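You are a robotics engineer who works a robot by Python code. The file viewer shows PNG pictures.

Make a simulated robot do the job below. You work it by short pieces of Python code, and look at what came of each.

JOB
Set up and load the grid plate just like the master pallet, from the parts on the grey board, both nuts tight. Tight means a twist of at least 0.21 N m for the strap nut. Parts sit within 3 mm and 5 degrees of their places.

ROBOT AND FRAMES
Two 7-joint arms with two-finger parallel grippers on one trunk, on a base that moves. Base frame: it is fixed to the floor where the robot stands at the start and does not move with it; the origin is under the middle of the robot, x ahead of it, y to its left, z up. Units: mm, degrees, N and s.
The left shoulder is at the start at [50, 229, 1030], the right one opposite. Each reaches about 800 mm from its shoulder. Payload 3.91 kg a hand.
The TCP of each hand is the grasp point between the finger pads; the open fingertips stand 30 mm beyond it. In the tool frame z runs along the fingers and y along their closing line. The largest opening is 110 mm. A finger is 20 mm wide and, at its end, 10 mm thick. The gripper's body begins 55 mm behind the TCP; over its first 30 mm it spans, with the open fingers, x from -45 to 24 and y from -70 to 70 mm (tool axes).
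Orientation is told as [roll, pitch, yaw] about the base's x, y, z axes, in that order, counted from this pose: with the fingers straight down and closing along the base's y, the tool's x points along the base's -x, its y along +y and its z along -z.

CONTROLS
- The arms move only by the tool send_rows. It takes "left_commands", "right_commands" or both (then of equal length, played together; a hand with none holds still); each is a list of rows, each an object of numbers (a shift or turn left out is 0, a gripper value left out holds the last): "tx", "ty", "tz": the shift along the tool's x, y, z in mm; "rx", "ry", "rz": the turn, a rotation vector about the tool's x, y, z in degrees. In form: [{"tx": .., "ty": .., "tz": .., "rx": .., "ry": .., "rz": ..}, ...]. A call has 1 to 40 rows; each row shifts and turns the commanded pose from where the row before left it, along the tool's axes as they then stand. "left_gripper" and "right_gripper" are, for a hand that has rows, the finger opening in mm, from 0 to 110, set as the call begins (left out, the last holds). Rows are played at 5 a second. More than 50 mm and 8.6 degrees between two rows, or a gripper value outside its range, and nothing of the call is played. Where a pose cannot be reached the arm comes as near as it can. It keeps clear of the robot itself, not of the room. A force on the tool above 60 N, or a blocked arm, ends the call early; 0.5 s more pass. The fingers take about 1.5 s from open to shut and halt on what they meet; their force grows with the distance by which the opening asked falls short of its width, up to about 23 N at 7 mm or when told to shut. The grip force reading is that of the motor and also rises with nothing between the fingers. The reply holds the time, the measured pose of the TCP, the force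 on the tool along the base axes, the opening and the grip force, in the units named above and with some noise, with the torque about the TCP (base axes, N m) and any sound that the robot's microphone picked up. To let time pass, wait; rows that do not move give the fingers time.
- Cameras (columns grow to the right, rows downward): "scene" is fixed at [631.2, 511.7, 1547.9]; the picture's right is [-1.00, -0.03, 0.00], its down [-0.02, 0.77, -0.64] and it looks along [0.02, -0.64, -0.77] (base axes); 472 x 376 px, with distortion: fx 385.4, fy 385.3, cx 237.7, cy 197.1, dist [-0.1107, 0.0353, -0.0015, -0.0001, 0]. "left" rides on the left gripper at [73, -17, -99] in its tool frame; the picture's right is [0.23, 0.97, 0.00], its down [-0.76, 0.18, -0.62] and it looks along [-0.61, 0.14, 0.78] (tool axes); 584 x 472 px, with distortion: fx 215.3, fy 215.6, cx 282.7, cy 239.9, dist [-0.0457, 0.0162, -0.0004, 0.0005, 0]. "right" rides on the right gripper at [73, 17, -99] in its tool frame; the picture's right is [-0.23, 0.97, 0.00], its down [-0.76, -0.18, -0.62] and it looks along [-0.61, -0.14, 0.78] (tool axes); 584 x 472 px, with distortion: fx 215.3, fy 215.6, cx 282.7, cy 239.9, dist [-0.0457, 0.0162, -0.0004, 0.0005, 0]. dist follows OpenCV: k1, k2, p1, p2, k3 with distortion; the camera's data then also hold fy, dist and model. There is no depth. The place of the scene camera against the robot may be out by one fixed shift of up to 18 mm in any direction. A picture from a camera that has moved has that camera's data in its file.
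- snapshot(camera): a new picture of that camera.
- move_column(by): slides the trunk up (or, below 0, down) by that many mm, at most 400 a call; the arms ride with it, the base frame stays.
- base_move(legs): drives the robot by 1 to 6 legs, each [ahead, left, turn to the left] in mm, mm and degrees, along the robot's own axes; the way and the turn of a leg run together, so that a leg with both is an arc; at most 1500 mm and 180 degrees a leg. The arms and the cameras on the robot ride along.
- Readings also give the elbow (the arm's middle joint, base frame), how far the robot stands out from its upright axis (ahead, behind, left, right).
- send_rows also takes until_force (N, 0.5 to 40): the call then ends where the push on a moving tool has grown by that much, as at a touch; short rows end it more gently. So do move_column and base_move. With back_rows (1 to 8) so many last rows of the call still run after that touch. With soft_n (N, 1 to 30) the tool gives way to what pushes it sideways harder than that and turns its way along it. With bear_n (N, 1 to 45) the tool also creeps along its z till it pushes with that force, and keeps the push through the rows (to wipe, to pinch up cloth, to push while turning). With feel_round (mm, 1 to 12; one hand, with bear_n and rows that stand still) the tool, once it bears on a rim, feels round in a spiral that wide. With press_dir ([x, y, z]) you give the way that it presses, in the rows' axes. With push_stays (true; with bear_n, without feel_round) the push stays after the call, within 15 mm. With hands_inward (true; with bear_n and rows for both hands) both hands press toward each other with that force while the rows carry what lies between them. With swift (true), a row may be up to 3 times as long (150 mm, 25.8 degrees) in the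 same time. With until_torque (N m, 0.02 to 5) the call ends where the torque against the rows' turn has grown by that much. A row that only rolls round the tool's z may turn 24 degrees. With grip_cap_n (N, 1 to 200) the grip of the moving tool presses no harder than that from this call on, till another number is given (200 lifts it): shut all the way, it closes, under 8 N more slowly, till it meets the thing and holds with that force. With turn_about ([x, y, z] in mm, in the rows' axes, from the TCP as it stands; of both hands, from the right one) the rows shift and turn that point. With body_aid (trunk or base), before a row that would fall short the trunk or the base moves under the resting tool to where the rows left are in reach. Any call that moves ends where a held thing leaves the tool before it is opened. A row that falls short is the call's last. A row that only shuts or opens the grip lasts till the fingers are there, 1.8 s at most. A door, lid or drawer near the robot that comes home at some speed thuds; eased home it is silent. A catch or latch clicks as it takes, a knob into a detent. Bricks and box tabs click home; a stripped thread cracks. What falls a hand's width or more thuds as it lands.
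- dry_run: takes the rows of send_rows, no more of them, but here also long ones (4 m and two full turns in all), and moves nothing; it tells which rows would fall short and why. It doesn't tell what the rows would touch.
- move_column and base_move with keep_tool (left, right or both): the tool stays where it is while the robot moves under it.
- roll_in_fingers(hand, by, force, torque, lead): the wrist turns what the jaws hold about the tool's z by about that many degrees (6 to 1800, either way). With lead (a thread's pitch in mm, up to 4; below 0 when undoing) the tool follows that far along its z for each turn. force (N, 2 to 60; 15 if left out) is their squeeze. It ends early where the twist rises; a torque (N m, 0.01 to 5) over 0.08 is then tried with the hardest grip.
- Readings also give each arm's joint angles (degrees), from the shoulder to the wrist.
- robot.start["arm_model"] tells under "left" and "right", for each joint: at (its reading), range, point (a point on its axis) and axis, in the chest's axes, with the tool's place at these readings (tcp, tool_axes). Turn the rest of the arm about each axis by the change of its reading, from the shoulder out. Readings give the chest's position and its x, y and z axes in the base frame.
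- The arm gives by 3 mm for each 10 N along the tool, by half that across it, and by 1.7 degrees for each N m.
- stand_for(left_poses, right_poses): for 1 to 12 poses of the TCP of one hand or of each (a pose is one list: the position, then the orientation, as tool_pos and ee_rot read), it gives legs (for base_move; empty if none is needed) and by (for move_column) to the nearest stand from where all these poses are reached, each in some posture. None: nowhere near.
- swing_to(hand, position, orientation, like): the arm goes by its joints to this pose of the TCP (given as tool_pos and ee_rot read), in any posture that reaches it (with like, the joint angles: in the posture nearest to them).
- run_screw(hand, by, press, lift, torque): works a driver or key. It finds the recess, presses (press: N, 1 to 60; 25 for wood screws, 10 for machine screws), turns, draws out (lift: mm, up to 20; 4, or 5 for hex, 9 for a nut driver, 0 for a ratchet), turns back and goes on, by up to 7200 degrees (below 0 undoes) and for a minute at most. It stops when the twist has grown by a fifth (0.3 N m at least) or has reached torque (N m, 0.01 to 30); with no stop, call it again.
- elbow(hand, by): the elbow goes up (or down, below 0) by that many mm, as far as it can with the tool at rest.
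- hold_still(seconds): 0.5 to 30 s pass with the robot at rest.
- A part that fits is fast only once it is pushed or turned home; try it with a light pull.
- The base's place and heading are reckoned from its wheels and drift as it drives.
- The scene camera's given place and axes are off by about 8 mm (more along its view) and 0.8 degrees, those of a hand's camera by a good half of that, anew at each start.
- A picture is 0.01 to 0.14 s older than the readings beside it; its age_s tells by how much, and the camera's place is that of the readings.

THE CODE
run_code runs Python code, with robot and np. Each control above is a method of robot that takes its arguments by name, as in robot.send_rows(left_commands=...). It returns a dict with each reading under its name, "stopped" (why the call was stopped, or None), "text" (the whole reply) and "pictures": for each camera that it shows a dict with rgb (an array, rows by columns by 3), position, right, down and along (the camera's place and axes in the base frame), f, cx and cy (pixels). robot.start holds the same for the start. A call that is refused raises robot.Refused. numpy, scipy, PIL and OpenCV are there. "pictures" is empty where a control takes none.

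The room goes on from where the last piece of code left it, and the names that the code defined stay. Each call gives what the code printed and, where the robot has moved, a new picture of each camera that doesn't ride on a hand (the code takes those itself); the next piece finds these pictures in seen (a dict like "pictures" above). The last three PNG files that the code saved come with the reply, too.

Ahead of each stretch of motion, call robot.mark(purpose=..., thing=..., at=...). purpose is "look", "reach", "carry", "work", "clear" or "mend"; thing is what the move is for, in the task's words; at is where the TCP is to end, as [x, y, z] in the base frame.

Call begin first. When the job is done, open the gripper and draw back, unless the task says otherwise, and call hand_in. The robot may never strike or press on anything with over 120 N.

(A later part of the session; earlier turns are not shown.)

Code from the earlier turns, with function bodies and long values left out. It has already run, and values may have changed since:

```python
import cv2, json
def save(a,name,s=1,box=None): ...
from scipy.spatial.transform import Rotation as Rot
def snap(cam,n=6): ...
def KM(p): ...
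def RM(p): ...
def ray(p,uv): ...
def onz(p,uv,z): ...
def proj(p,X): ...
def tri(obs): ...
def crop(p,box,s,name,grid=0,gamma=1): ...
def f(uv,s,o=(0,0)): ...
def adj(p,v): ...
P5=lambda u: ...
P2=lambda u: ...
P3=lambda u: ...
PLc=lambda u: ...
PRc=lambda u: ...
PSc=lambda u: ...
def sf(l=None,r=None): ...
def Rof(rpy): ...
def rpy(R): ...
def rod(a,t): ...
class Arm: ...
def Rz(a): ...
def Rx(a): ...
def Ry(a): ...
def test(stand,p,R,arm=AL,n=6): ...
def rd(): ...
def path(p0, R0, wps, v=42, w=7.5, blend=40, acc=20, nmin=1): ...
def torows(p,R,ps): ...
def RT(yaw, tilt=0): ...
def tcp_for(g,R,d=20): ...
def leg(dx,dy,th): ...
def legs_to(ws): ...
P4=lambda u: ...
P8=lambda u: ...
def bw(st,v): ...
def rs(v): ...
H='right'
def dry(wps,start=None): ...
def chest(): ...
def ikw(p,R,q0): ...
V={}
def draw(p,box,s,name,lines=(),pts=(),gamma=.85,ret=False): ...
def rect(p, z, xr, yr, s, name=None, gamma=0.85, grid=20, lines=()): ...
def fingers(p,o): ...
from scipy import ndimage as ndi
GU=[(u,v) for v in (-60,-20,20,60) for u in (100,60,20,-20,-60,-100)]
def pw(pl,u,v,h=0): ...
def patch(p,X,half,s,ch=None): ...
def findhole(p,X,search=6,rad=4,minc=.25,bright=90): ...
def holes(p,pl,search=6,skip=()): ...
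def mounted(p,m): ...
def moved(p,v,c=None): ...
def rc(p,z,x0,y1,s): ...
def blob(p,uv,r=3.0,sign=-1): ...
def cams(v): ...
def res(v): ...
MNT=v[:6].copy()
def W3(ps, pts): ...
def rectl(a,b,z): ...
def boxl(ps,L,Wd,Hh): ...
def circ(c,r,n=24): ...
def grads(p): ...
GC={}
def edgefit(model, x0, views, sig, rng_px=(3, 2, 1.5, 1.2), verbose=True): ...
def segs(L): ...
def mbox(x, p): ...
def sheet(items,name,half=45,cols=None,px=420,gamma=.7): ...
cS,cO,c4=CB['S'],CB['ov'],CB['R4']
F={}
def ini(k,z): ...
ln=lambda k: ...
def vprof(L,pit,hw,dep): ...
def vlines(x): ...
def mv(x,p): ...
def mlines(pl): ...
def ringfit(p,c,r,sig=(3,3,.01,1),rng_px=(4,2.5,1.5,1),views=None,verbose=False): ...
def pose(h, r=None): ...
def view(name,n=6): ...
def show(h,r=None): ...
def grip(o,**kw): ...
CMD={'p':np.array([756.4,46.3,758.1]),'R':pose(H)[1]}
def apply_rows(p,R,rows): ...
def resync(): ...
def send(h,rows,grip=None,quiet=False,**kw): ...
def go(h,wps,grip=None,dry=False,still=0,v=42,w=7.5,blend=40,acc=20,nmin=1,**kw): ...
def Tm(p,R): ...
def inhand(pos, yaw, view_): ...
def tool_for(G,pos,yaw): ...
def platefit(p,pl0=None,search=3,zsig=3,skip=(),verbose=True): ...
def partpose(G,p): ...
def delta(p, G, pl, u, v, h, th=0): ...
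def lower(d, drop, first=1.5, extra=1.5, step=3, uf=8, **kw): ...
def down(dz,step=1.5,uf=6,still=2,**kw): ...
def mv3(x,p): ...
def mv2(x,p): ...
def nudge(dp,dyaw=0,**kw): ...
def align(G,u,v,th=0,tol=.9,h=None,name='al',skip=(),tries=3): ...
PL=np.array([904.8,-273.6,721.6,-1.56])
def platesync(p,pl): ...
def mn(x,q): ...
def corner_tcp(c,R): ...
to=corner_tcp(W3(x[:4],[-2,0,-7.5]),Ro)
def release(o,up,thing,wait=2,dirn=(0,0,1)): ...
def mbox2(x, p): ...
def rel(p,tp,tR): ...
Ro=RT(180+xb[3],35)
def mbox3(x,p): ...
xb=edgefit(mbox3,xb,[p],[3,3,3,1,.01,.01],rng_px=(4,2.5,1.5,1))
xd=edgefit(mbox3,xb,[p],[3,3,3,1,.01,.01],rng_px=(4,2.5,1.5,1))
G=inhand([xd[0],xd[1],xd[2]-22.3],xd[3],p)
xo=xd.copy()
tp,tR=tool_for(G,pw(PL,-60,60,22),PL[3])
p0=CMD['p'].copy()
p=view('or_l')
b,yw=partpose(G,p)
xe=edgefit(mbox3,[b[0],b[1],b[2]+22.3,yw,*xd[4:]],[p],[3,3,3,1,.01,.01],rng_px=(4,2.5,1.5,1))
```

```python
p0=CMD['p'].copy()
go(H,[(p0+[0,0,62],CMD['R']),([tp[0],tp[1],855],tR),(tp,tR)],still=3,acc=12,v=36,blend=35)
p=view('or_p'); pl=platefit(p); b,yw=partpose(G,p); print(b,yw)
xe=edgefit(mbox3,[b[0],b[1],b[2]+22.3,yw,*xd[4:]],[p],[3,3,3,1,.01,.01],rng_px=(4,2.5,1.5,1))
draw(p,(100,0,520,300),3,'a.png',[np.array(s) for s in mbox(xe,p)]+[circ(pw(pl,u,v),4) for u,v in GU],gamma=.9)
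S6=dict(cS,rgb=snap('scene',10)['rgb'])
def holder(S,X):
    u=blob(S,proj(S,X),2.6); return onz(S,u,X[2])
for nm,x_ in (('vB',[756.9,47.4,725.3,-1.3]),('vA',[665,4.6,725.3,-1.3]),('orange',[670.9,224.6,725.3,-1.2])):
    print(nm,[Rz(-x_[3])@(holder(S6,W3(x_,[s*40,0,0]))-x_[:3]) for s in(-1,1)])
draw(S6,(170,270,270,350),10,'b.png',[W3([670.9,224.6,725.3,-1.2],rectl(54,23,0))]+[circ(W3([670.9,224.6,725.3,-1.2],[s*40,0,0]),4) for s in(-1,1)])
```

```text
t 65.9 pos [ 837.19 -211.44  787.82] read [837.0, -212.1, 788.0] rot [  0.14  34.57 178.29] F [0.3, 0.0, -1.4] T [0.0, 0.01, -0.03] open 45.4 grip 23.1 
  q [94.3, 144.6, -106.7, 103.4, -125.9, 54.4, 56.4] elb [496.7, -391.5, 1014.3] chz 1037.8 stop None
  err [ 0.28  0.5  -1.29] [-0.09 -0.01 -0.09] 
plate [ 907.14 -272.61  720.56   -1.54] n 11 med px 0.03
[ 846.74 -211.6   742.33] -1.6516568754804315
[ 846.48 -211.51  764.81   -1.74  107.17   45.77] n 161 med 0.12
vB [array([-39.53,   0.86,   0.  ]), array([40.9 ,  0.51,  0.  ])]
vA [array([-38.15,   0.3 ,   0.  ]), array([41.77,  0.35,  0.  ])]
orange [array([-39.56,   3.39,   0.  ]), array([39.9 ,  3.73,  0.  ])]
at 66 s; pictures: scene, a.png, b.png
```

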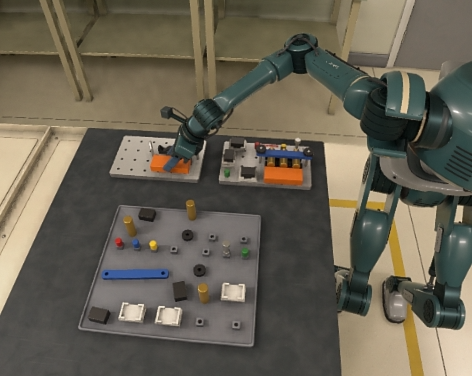

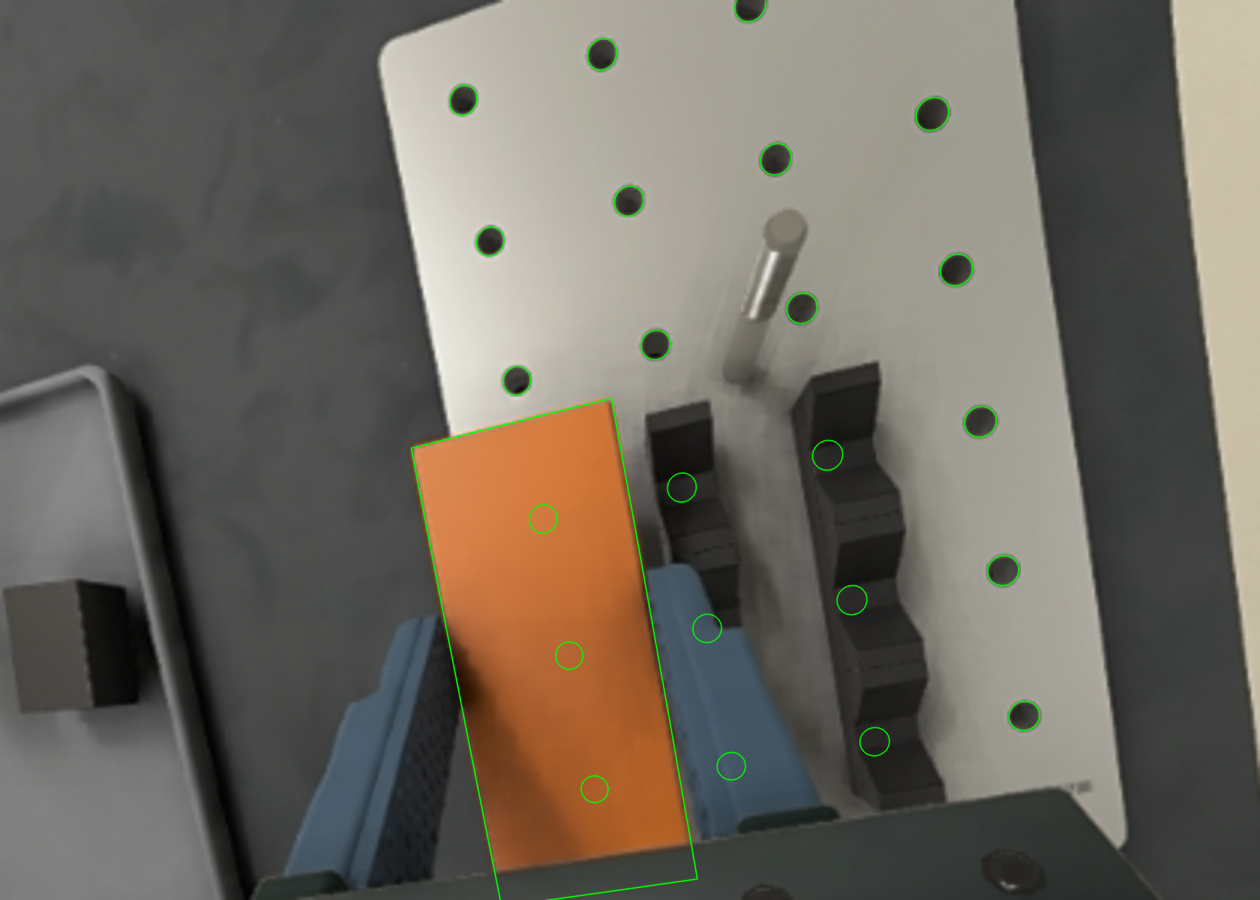

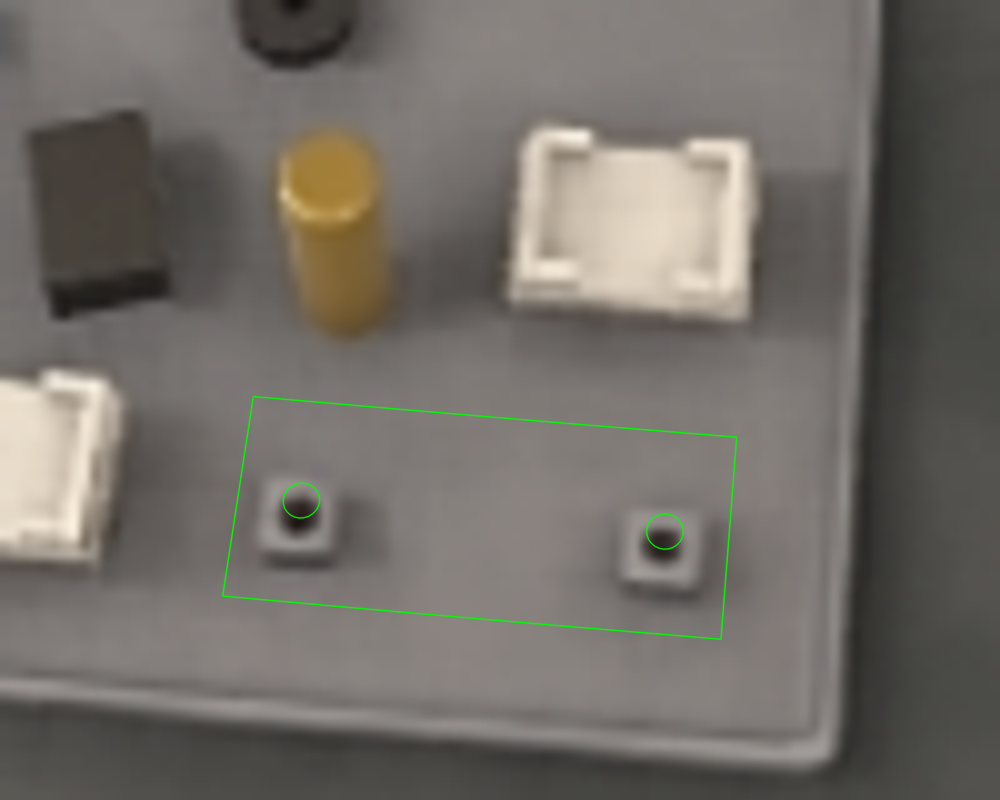

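```python
G2=G@Tm([-.2,3.0,0],np.eye(3))
d,p,pl=align(G2,-60,60,tol=.9,h=14)
print('corner in plate frame when home',Rz(-pl[3])@(p['tcp']+(d[0]-CMD['p'])+p['R']@[-10,0,30]-pl[:3]))
robot.mark(purpose='work',thing='orange stop block',at=d[0])
lower(d,0,first=1,extra=4,uf=6)
p=view('or_p3'); pl=platefit(p); d=delta(p,G2,pl,-60,60,0)
b,yw=partpose(G,p)
xe=edgefit(mbox3,[b[0],b[1],b[2]+22.3,yw,*xd[4:]],[p],[3,3,3,1,.01,.01],rng_px=(4,2.5,1.5,1)); print('top in plate frame',Rz(-pl[3])@(xe[:3]-pl[:3]),xe[3]-pl[3])
draw(p,(100,0,520,300),3,'a.png',[np.array(s) for s in mbox(xe,p)]+[circ(pw(pl,u,v),4) for u,v in GU],gamma=.9)
```

```text
plate [ 907.14 -272.61  720.57   -1.54] n 11 med px 0.03
  shift [  2.17  -2.52 -21.76] turn [0.1  0.02 0.11]
plate [ 906.36 -273.78  721.76   -1.55] n 11 med px 0.04
  shift [ -0.77  -0.09 -14.08] turn [0.05 0.   0.08]
corner in plate frame when home [-60.55  56.73  15.11]
t 68.8 pos [ 837.61 -214.69  765.94] read [837.2, -214.1, 765.6] rot [  0.39  35.   178.39] F [-0.3, 0.0, 3.4] T [-0.09, 0.0, -0.03] open 45.4 grip 22.7 
  q [81.7, 140.5, -110.0, 102.3, -124.5, 43.5, 66.0] elb [516.2, -378.1, 1052.6] chz 1027.0 stop None
  err [-0.71 -0.14  2.68] [-0.45 -0.45 -0.32] 
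plate [ 906.01 -273.67  721.2    -1.65] n 9 med px 0.03
  shift [ 0.73 -0.21  0.75] turn [0.31 0.44 0.05]
[ 847.25 -214.81  742.94   -1.75  107.17   45.77] n 167 med 0.13
top in plate frame [-60.43  57.15  21.73] -0.10107940614156519
at 69 s; pictures: scene, a.png
```

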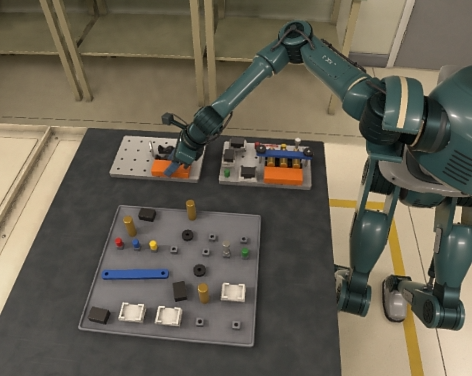

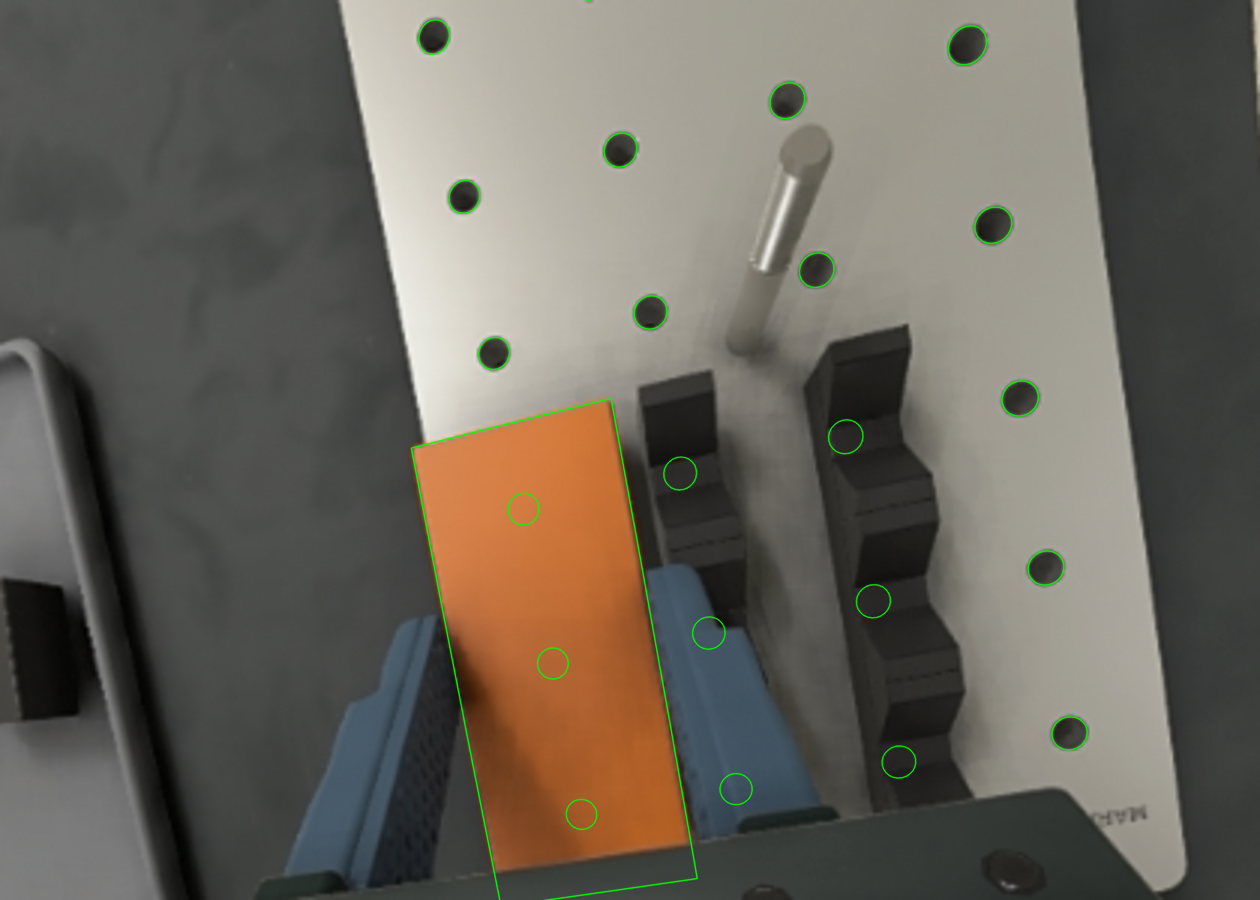

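```python
platesync(p,pl)
M=lambda n: mounted(V[n],MNT)
def nest_top(x,Ln=None):
    a,b,t,g=x[4]/2,x[5]/2,x[6],x[7]; out=[]
    for s in(-1,1):
        out+=segs(W3(x[:4],[[s*g,-b,0],[s*a,-b,0],[s*a,b,0],[s*g,b,0]]))
        out+=segs(W3(x[:4],[[s*(a-t),-b+t,0],[s*(a-t),b-t,0]]))
    return out
def nest_m(x,p):  # x,y,ztop,yaw,L,W,t,gap,H,hb
    out=nest_top(x); a,b=x[4]/2,x[5]/2
    if p.get('side')=='-x': out+=segs(W3(x[:4],[[-a,-b,0],[-a,-b,-x[8]],[-a,b,-x[8]],[-a,b,0]]))
    if p.get('side')=='-y': out+=segs(W3(x[:4],[[-a,-b,-x[8]],[a,-b,-x[8]]]))+segs(W3(x[:4],[[-x[7],-b,-x[8]+x[9]],[x[7],-b,-x[8]+x[9]]]))
    return out
q1=dict(M('or_h'),side='-x');q2=dict(M('or_l'),side='-x');q3=dict(cO,side='-y')
xC=edgefit(nest_m,[781,222.5,740,-1.3,50,37,4,12,15,6],[q1,q2,q3],[3,3,3,1,2,2,1,2,2,2],rng_px=(3,2,1.5,1))
xB=edgefit(nest_m,[862.3,222,740,-1.3,*xC[4:]],[q3,cS],[3,3,.5,1]+[.01]*6,rng_px=(2,1.5,1))
xA=edgefit(nest_m,[643,155.5,740,-1.3,*xC[4:]],[M('or_l'),M('or_g0'),cS],[3,3,1,1]+[.01]*6,rng_px=(3,2,1.5,1))
L_=lambda x,q:[np.array(s) for s in nest_m(x,q)]
sheet([(q,x[:3],L_(x,q)) for q,x in ((q1,xC),(q2,xC),(q3,xC),(q3,xB),(M('or_l'),xA),(M('vA_g0'),xA))],'a.png',half=40,px=480,gamma=1.3)
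sheet([(q,[884,-54,725],[]) for q in (M('or_p'),M('or_p3'),cO,M('vB_p'))],'b.png',half=45,px=480,gamma=.6,cols=2)
```

```text
synced [ 836.31 -214.72  766.34]
[779.14 222.31 742.06  -1.07  50.61  36.82   4.05  12.    15.74   7.54] n 206 med 0.13
[861.24 221.2  741.39  -1.16  50.61  36.82   4.05  12.    15.74   7.54] n 85 med 0.15
[643.47 154.79 738.55  -1.3   50.61  36.82   4.06  12.    15.74   7.54] n 139 med 0.28
at 69 s; pictures: a.png, b.png
```

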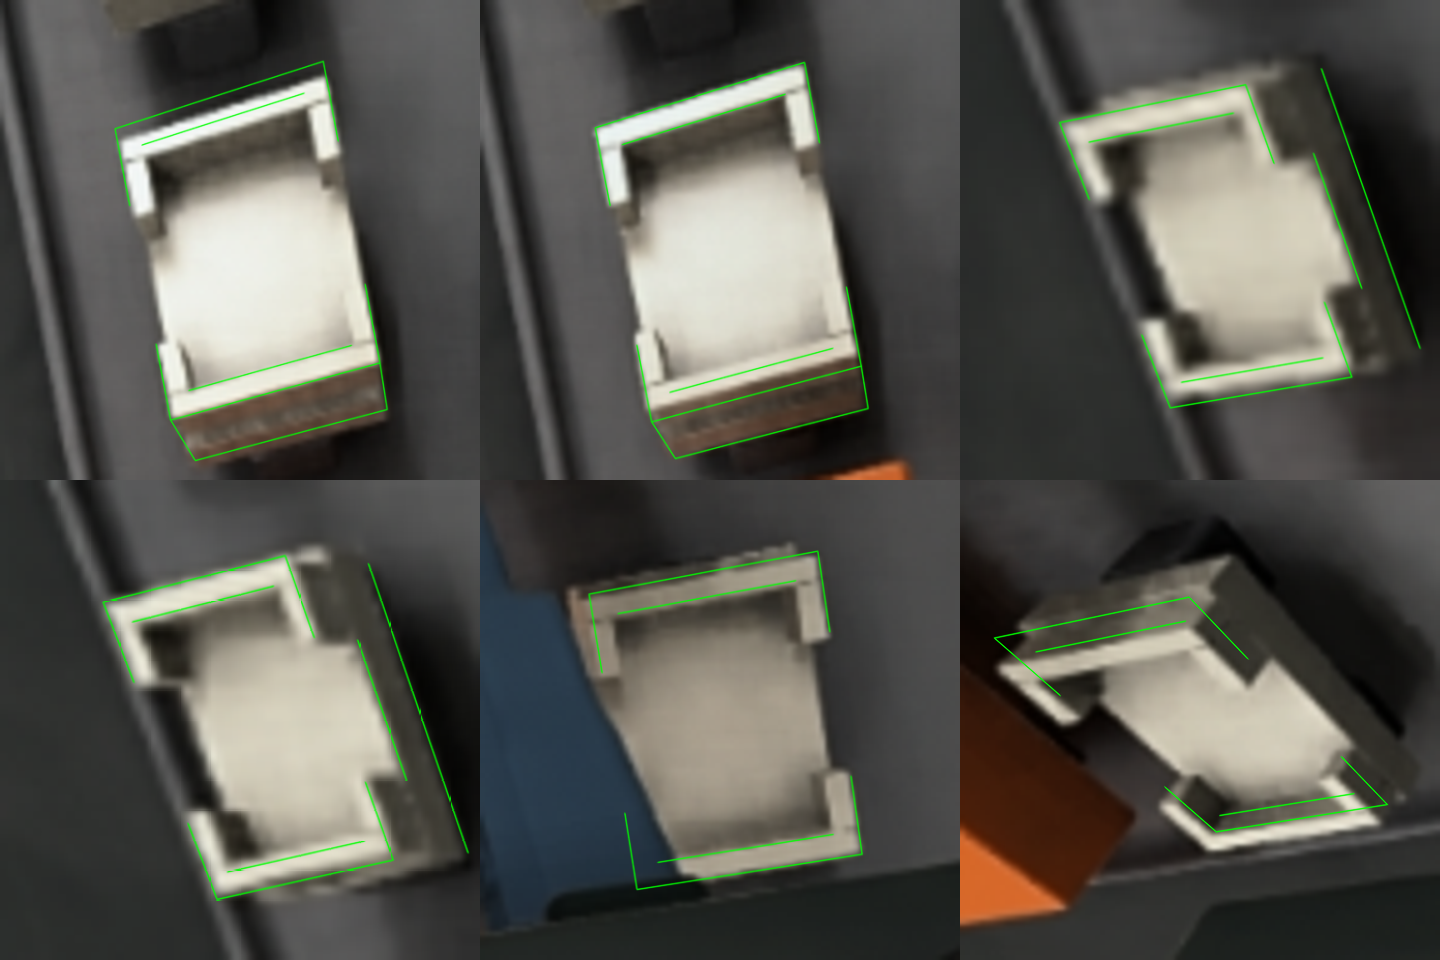

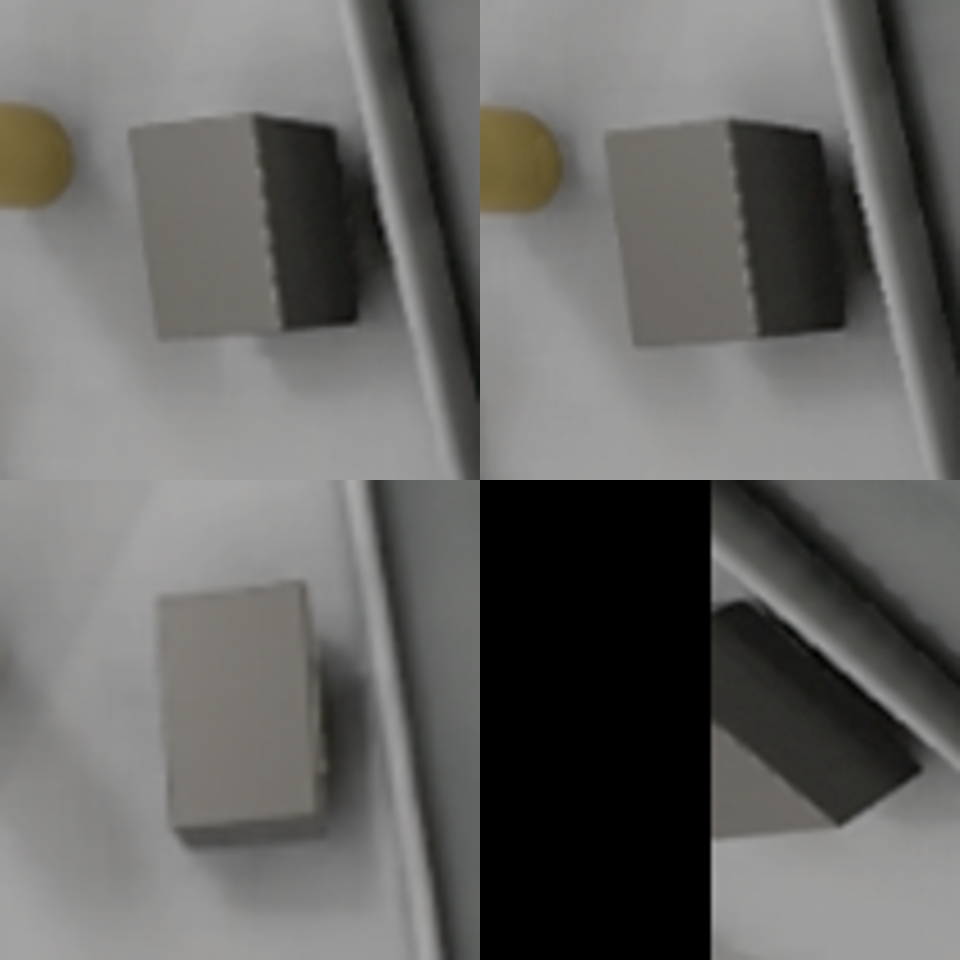

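```python
release(54,32,'orange stop block')
HN=16.
xC[:3]=[779.8,222,741.5]
Rn=RT(180-1.3,25); tn=corner_tcp(W3(xC[:4],[-19,0,-HN+2.8]),Rn); print(tn)
robot.mark(purpose='reach',thing='white nest',at=tn)
go(H,[(CMD['p']+[0,25,35],CMD['R']),(tn+[0,-15,72],Rn),(tn+[0,0,24],Rn)],grip=50,still=2,blend=30)
p=view('nC_h')
def nest_t(x,p): return nest_top(x)
xb=edgefit(nest_t,[*xC[:4],50,37,4,12],[p],[3,3,.01,1,2,2,1,2],rng_px=(4,2.5,1.5,1))
draw(p,(160,40,420,290),4,'a.png',[np.array(s) for s in nest_t(xb,p)]+fingers(p,50),gamma=1.1)
```

```text
[757.19 222.44 759.72]
t 74.1 pos [757.33 222.02 783.  ] read [756.3, 223.0, 783.8] rot [ -0.55  24.72 178.7 ] F [-0.9, -0.6, 0.5] T [0.0, -0.01, 0.0] open 50.5 grip 0.1 
  q [73.6, 75.5, -82.1, 80.9, -117.8, 81.2, 92.4] elb [641.3, -72.7, 1002.2] chz 1026.5 stop None
  err [ 0.15 -0.42 -0.72] [0.51 0.27 0.23] 
[780.56 221.62 741.5   -1.1   51.26  36.67   5.47  12.  ] n 99 med 0.12
at 74 s; pictures: scene, a.png
```

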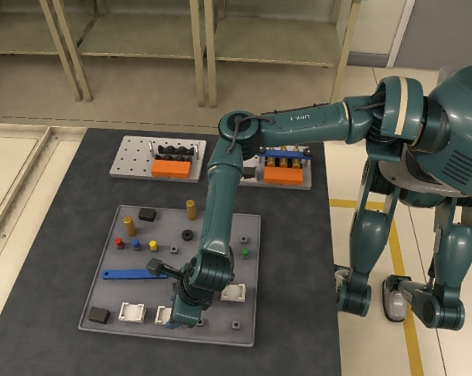

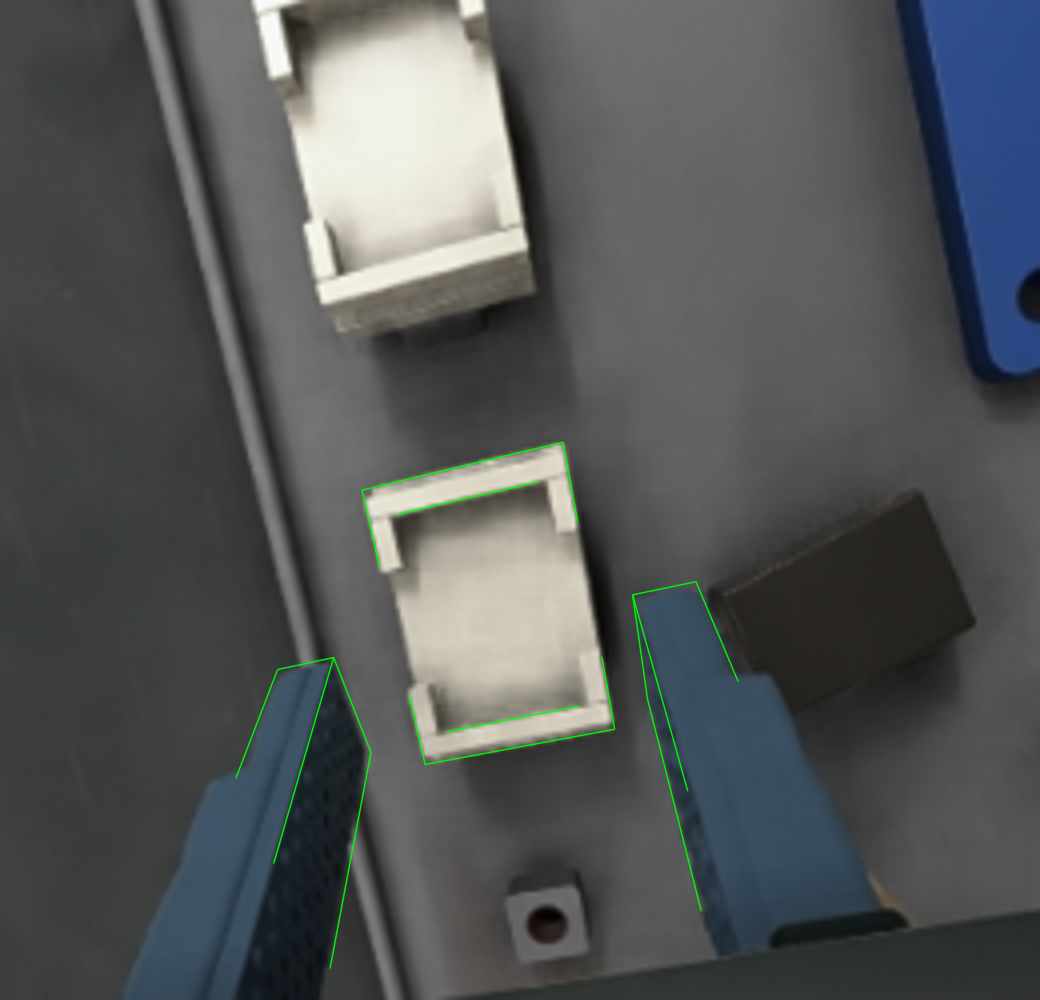

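```python
def nest_t(x,p):  # x,y,ztop,yaw,Lin,W,t,gap
    a,b,t,g=x[4]/2,x[5]/2,x[6],x[7]; out=[]
    for s in(-1,1):
        out+=segs(W3(x[:4],[[s*a,-b+t,0],[s*a,b-t,0]]))
        for r_ in(-1,1):
            out+=segs(W3(x[:4],[[s*(a+t),r_*b,0],[s*g,r_*b,0],[s*g,r_*(b-t),0],[s*a,r_*(b-t),0]]))
    return out
xb=edgefit(nest_t,[*xb[:4],41,36.7,4,11],[p],[3,3,.01,1,2,2,1,2],rng_px=(2,1.5,1,1))
draw(p,(235,135,330,245),10,'a.png',[np.array(s) for s in nest_t(xb,p)],gamma=1.6)
draw(p,(235,135,330,245),10,'b.png',[],gamma=1.6)
```

```text
[780.47 221.61 741.5   -1.16  40.35  36.71   4.01  10.9 ] n 85 med 0.11
at 74 s; pictures: a.png, b.png
```

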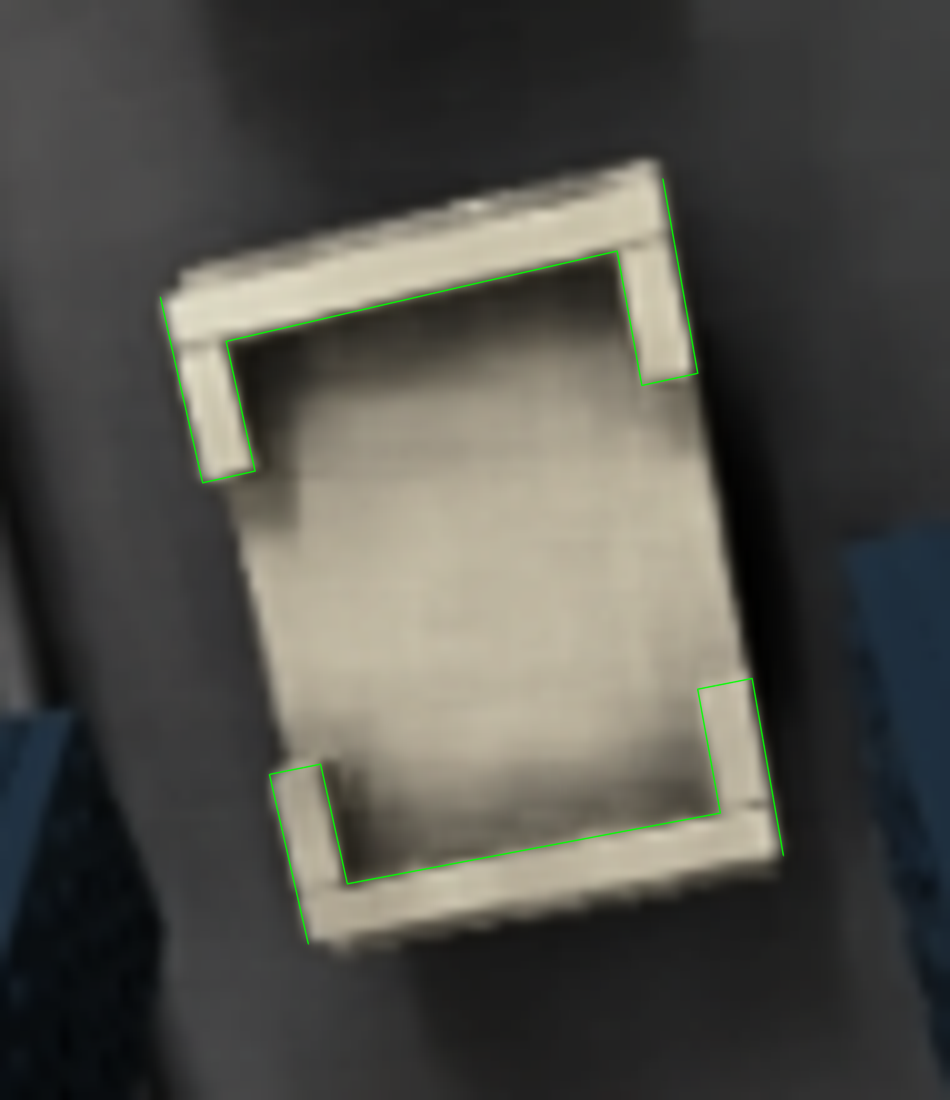

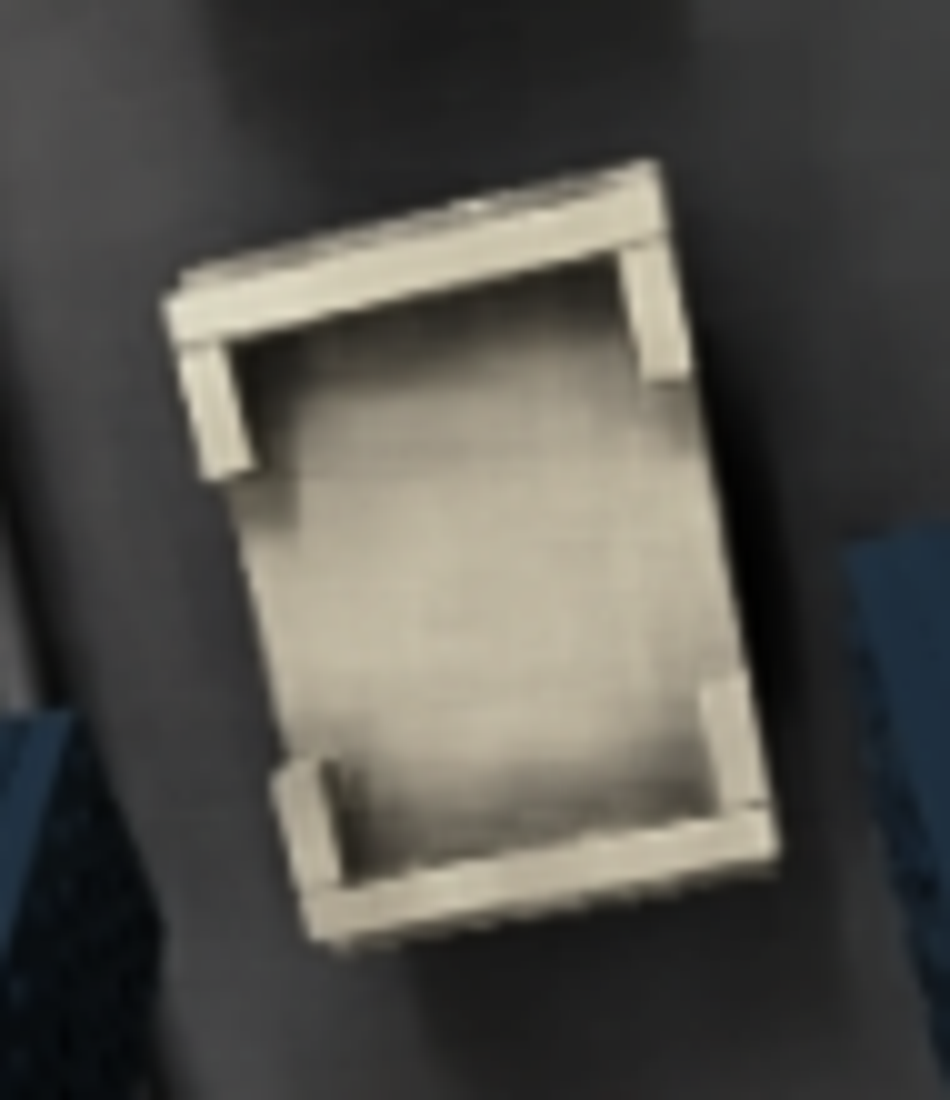

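```python
def grads(p):
    k=id(p['rgb'])
    if k not in GC:
        g=p['rgb'].astype(np.float32); m=cv2.GaussianBlur(g.mean(2),(0,0),8)+15
        g=cv2.GaussianBlur(g,(0,0),.5)/m[...,None]; GC[k]=[ndi.spline_filter(g[...,c]) for c in range(3)]; GC[('keep',k)]=p['rgb']
    return GC[k]
GC.clear()
xb=edgefit(nest_t,xb,[p],[3,3,.01,1,2,2,1,2],rng_px=(1.5,1,1)); ND=xb[4:].copy()
Rn=RT(180+xb[3],25)
go(H,[rel(p,corner_tcp(W3(xb[:4],[-19,0,-HN+3.2]),Rn),Rn)],grip=45,still=2)
p=view('nC_g0')
xb=edgefit(nest_t,xb,[p],[3,3,3,1,.01,.01,.01,.01],rng_px=(3,2,1.5,1))
print('corner in nest frame',Rz(-xb[3])@(p['tcp']+p['R']@[-10,0,30]-xb[:3]))
draw(p,(200,100,380,280),5,'a.png',[np.array(s) for s in nest_t(xb,p)]+fingers(p,45),gamma=1.1)
```

```text
[780.5  221.64 741.5   -1.17  40.53  36.5    3.83  10.88] n 85 med 0.11
  shift [  0.55   0.09 -22.88] turn [-0.51 -0.27 -0.1 ]
t 75.0 pos [757.32 222.83 761.83] read [756.3, 222.9, 762.3] rot [ -0.06  24.79 179.01] F [0.3, 0.5, -0.1] T [0.04, 0.03, 0.0] open 45.4 grip 0.1 
  q [71.3, 74.3, -82.8, 79.3, -118.3, 78.6, 93.1] elb [643.9, -67.6, 995.2] chz 1026.5 stop None
  err [-0.42  0.31  1.  ] [0.57 0.49 0.44] 
[779.8  222.19 742.27  -1.17  40.53  36.5    3.83  10.88] n 99 med 0.12
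corner in nest frame [-18.99   0.22 -11.87]
at 75 s; pictures: scene, a.png
```

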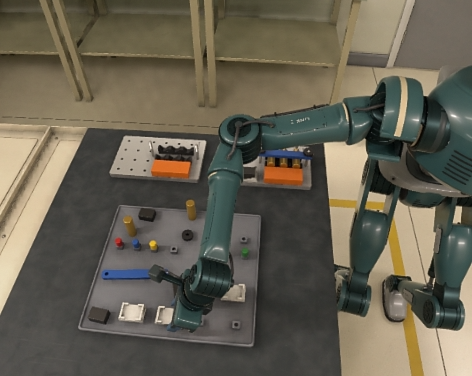

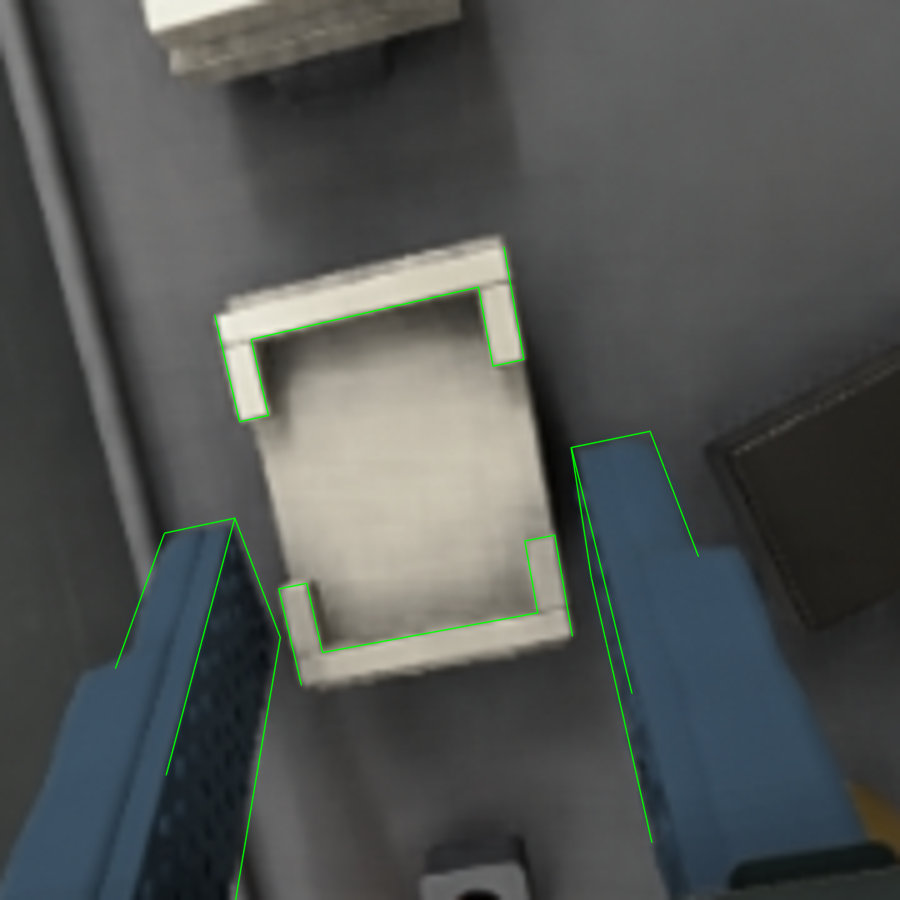

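```python
def nestfit(p,x0): return edgefit(nest_t,[*x0[:4],*ND],[p],[3,3,3,1,.01,.01,.01,.01],rng_px=(3,2,1.5,1))
grip(0)
p=view('nC_g1'); xd=nestfit(p,xb); CMD['R']=p['R']
G=inhand([xd[0],xd[1],xd[2]-HN],xd[3],p)
tp,tR=tool_for(G,pw(PL,40,60,19),PL[3]); tp+=[1.3,.3,0]; print(tp)
robot.mark(purpose='carry',thing='white nest',at=tp-[0,0,19])
p0=CMD['p'].copy()
go(H,[(p0+[0,0,82],CMD['R']),([tp[0],tp[1],838],tR),(tp,tR)],still=3,acc=12,blend=35)
p=view('nC_p'); pl=platefit(p); b,yw=partpose(G,p); print(b+[0,0,HN],yw)
xe=nestfit(p,[b[0],b[1],b[2]+HN,yw])
draw(p,(100,0,520,300),3,'a.png',[np.array(s) for s in nest_t(xe,p)]+[circ(pw(pl,u,v),4) for u,v in GU],gamma=1)
S6=dict(cS,rgb=snap('scene',10)['rgb'])
x_=[780.2,221.9,725.3,-1.17]; print([Rz(-x_[3])@(holder(S6,W3(x_,[s*20,0,0]))-x_[:3]) for s in(-1,1)])
```

```text
t 75.8 pos [757.33 222.76 761.93] read [756.3, 222.9, 762.4] rot [ -0.08  24.79 179.01] F [-0.2, -0.4, -0.8] T [-0.04, -0.03, -0.01] open 36.3 grip 23.2 
  q [71.3, 74.3, -82.8, 79.3, -118.3, 78.6, 93.2] elb [643.9, -67.6, 995.2] chz 1026.5 stop None
  err [-0.4   0.24  1.1 ] [0.58 0.48 0.44] 
[779.92 222.44 742.14  -1.47  40.53  36.5    3.83  10.88] n 98 med 0.1
[ 925.13 -214.05  776.4 ]
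t 80.1 pos [ 922.14 -214.02  778.13] read [923.3, -213.3, 778.7] rot [ -0.17  24.86 178.42] F [0.0, -0.6, -0.3] T [0.02, -0.02, 0.0] open 36.5 grip 22.6 
  q [86.5, 125.7, -104.8, 71.8, -96.7, 52.6, 34.9] elb [573.5, -326.9, 1031.0] chz 1025.8 stop None
  err [-2.98  0.03  1.75] [ 0.08 -0.06 -0.47] 
plate [ 905.02 -273.04  721.03   -1.61] n 10 med px 0.03
[ 944.77 -214.51  758.36] -2.029323719637587
[ 944.7  -214.43  758.28   -2.02   40.53   36.5     3.83   10.88] n 91 med 0.11
[array([-20.5 ,   1.22,   0.  ]), array([19.71,  0.78,  0.  ])]
at 80 s; pictures: scene, a.png
```

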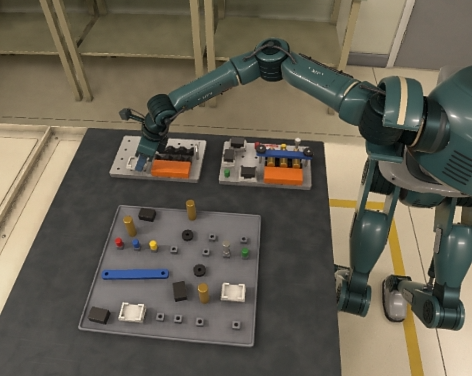

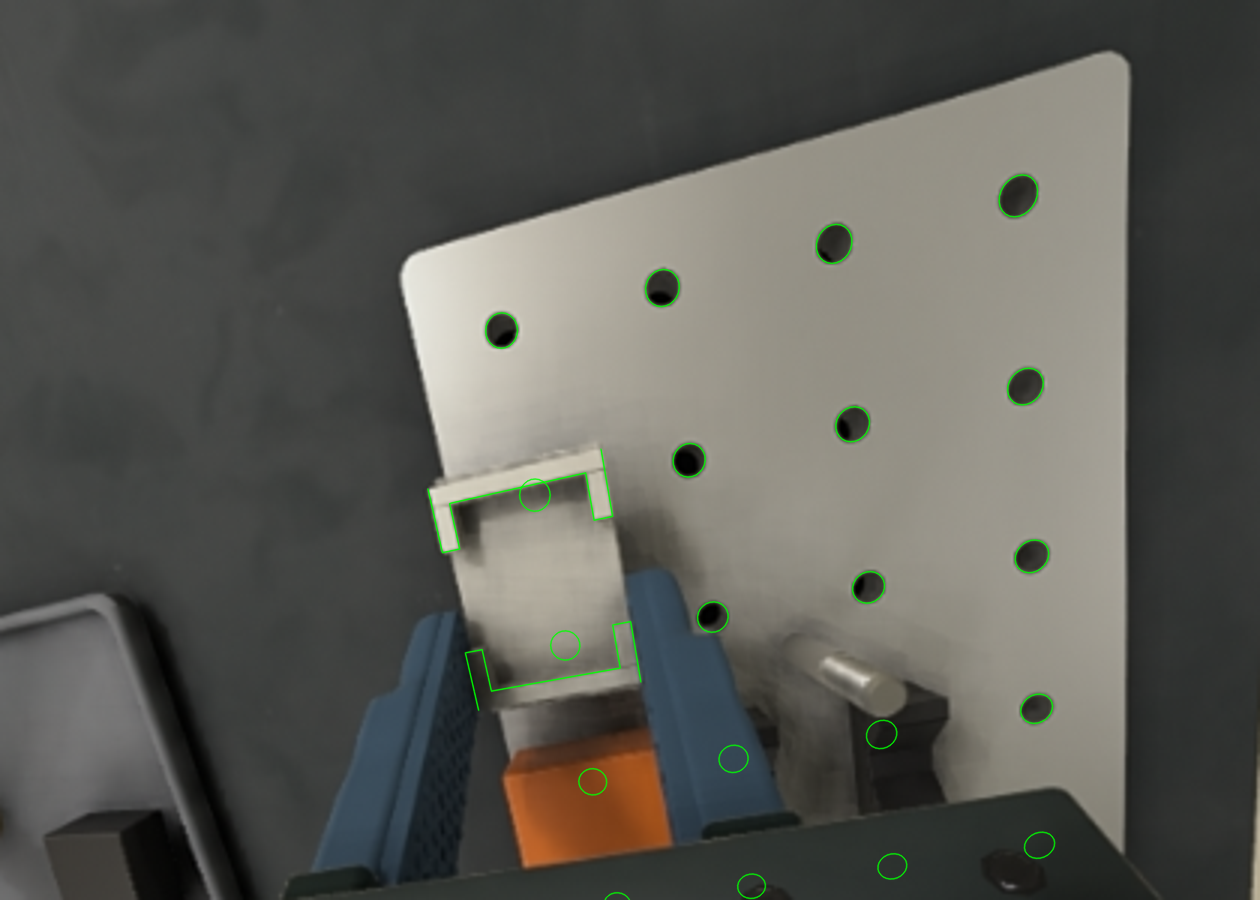

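```python
def seat(G,u,v,th,thing,name,tol=.9,h=14,uf=6,extra=4):
    d,p,pl=align(G,u,v,th,tol=tol,h=h,name=name+'_al')
    robot.mark(purpose='work',thing=thing,at=d[0])
    lower(d,0,first=1,extra=extra,uf=uf)
    p=view(name+'_s'); pl=platefit(p); delta(p,G,pl,u,v,0,th)
    return p,pl
p,pl=seat(G,40,60,0,'white nest','nC')
b,yw=partpose(G,p); xe=nestfit(p,[b[0],b[1],b[2]+HN,yw]); print('top in plate frame',Rz(-pl[3])@(xe[:3]-pl[:3]),xe[3]-pl[3])
draw(p,(160,40,460,300),4,'a.png',[np.array(s) for s in nest_t(xe,p)]+[circ(pw(pl,u,v),4) for u,v in GU],gamma=1)
```

```text
plate [ 905.02 -273.04  721.03   -1.61] n 10 med px 0.03
  shift [  1.96   0.21 -21.3 ] turn [-0.08  0.06  0.42]
plate [ 907.15 -273.34  721.66   -1.64] n 10 med px 0.02
  shift [ -0.43   0.15 -13.56] turn [-0.01  0.06 -0.07]
t 83.1 pos [ 924.95 -214.62  757.4 ] read [925.5, -214.1, 757.4] rot [ -0.04  24.85 179.02] F [0.7, -0.7, 3.2] T [-0.02, -0.01, 0.02] open 36.5 grip 23.5 
  q [88.2, 124.4, -109.2, 69.9, -96.0, 49.4, 34.3] elb [580.1, -318.1, 1025.2] chz 1025.8 stop stopped in row 8 (right hand): the force on the tool changed by as much as was asked; the commanded pose now lies on the row's line, as far along as the tool got
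  NOTE ["stopped in row 8 (right hand): the force on the tool changed by as much as was asked; the commanded pose now lies on the row's line, as far along as the tool got"]
  err [0. 0. 0.] [0. 0. 0.] resynced
plate [ 906.1  -273.73  720.9    -1.51] n 10 med px 0.02
  shift [ 0.13  0.15 -0.7 ] turn [ 0.04  0.05 -0.03]
[ 947.48 -214.91  737.85   -1.5    40.53   36.5     3.84   10.88] n 94 med 0.12
top in plate frame [39.81 59.89 16.95] 0.0068270991016115
at 83 s; pictures: scene, a.png
```

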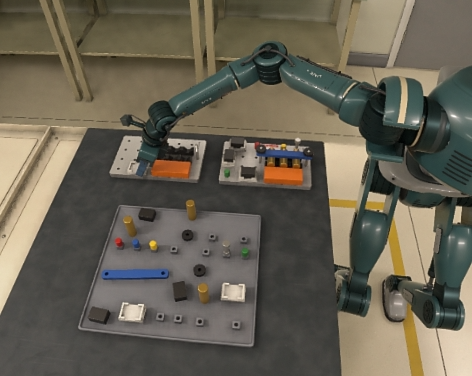

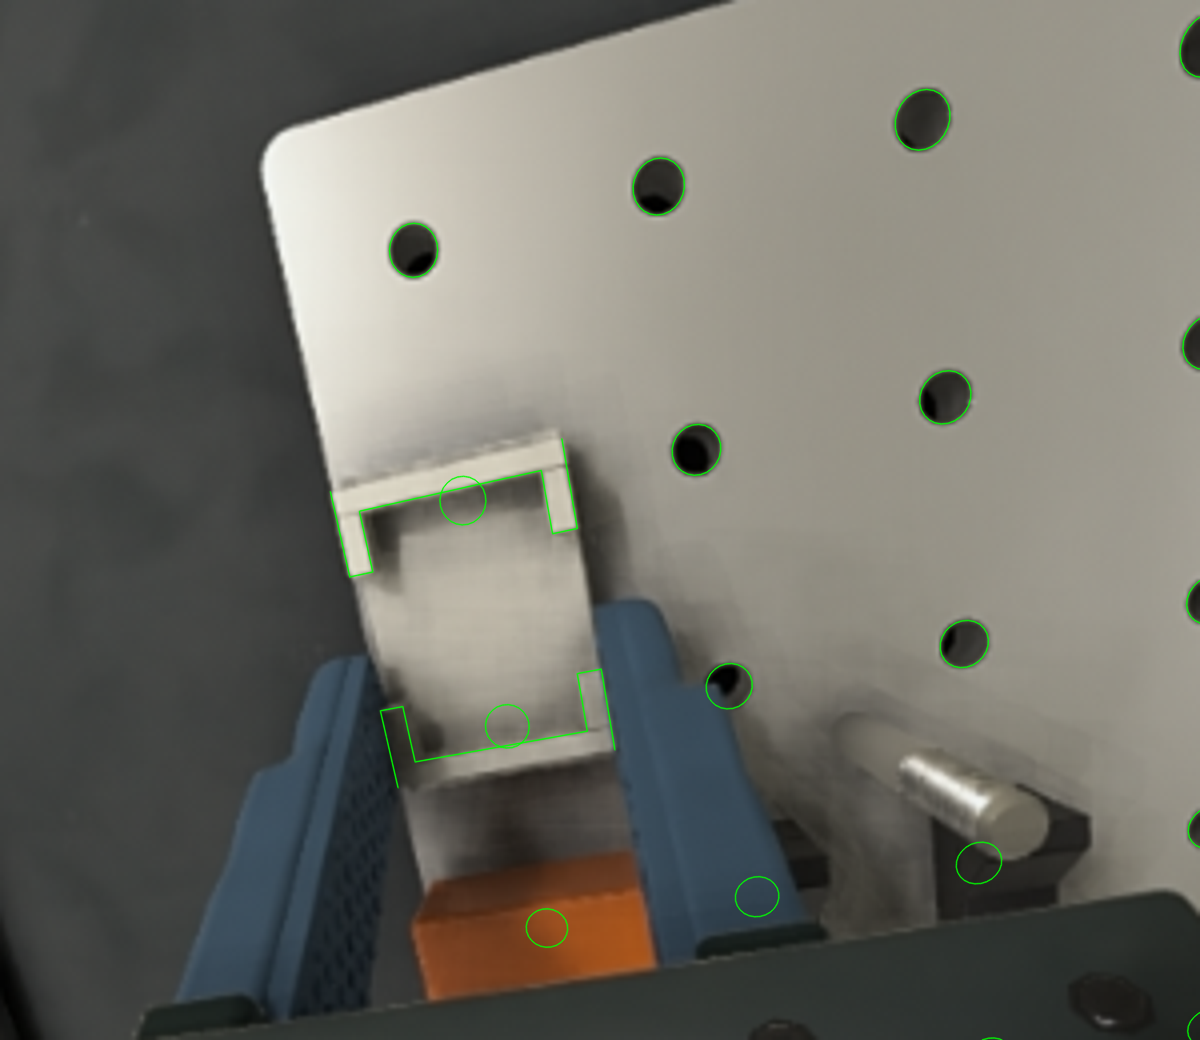

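```python
HN=16.7
platesync(p,pl)
q=M('vA_g0'); qq=M('nC_h')
xA=edgefit(nest_t,[643,155.5,742,-1.3,*ND],[q],[3,3,.5,.5,.01,.01,.01,.01],rng_px=(4,3,2,1.5,1))
xA2=edgefit(nest_t,[643,155.5,742,-1.3,*ND],[M('or_l')],[3,3,.5,.5,.01,.01,.01,.01],rng_px=(4,3,2,1.5,1))
xB=edgefit(nest_t,[861.5,220.5,742,-1.3,*ND],[qq],[3,3,.5,.5,.01,.01,.01,.01],rng_px=(4,3,2,1.5,1))
def nest_l(x,Lb=27,hb=8):
    return [np.array(s) for s in nest_t(x,None)]+[(l,(255,0,255)) for l in boxl([x[0],x[1],x[2]-HN,x[3]],2*Lb,36.3,hb)]
sheet([(q,xA[:3]-[0,0,8],nest_l(xA)),(qq,xB[:3]-[0,0,8],nest_l(xB)),(q,xA[:3]-[0,0,8],[]),(qq,xB[:3]-[0,0,8],[])],'a.png',half=36,px=640,gamma=1.1,cols=2)
```

```text
synced [ 923.7 -214.5  758.1]
[642.04 153.52 742.86  -1.34  40.53  36.5    3.83  10.88] n 63 med 0.12
[643.84 156.72 743.    -1.11  40.53  36.5    3.83  10.88] n 68 med 0.12
[861.18 219.85 741.66  -1.17  40.53  36.5    3.83  10.88] n 101 med 0.11
at 83 s; pictures: a.png
```

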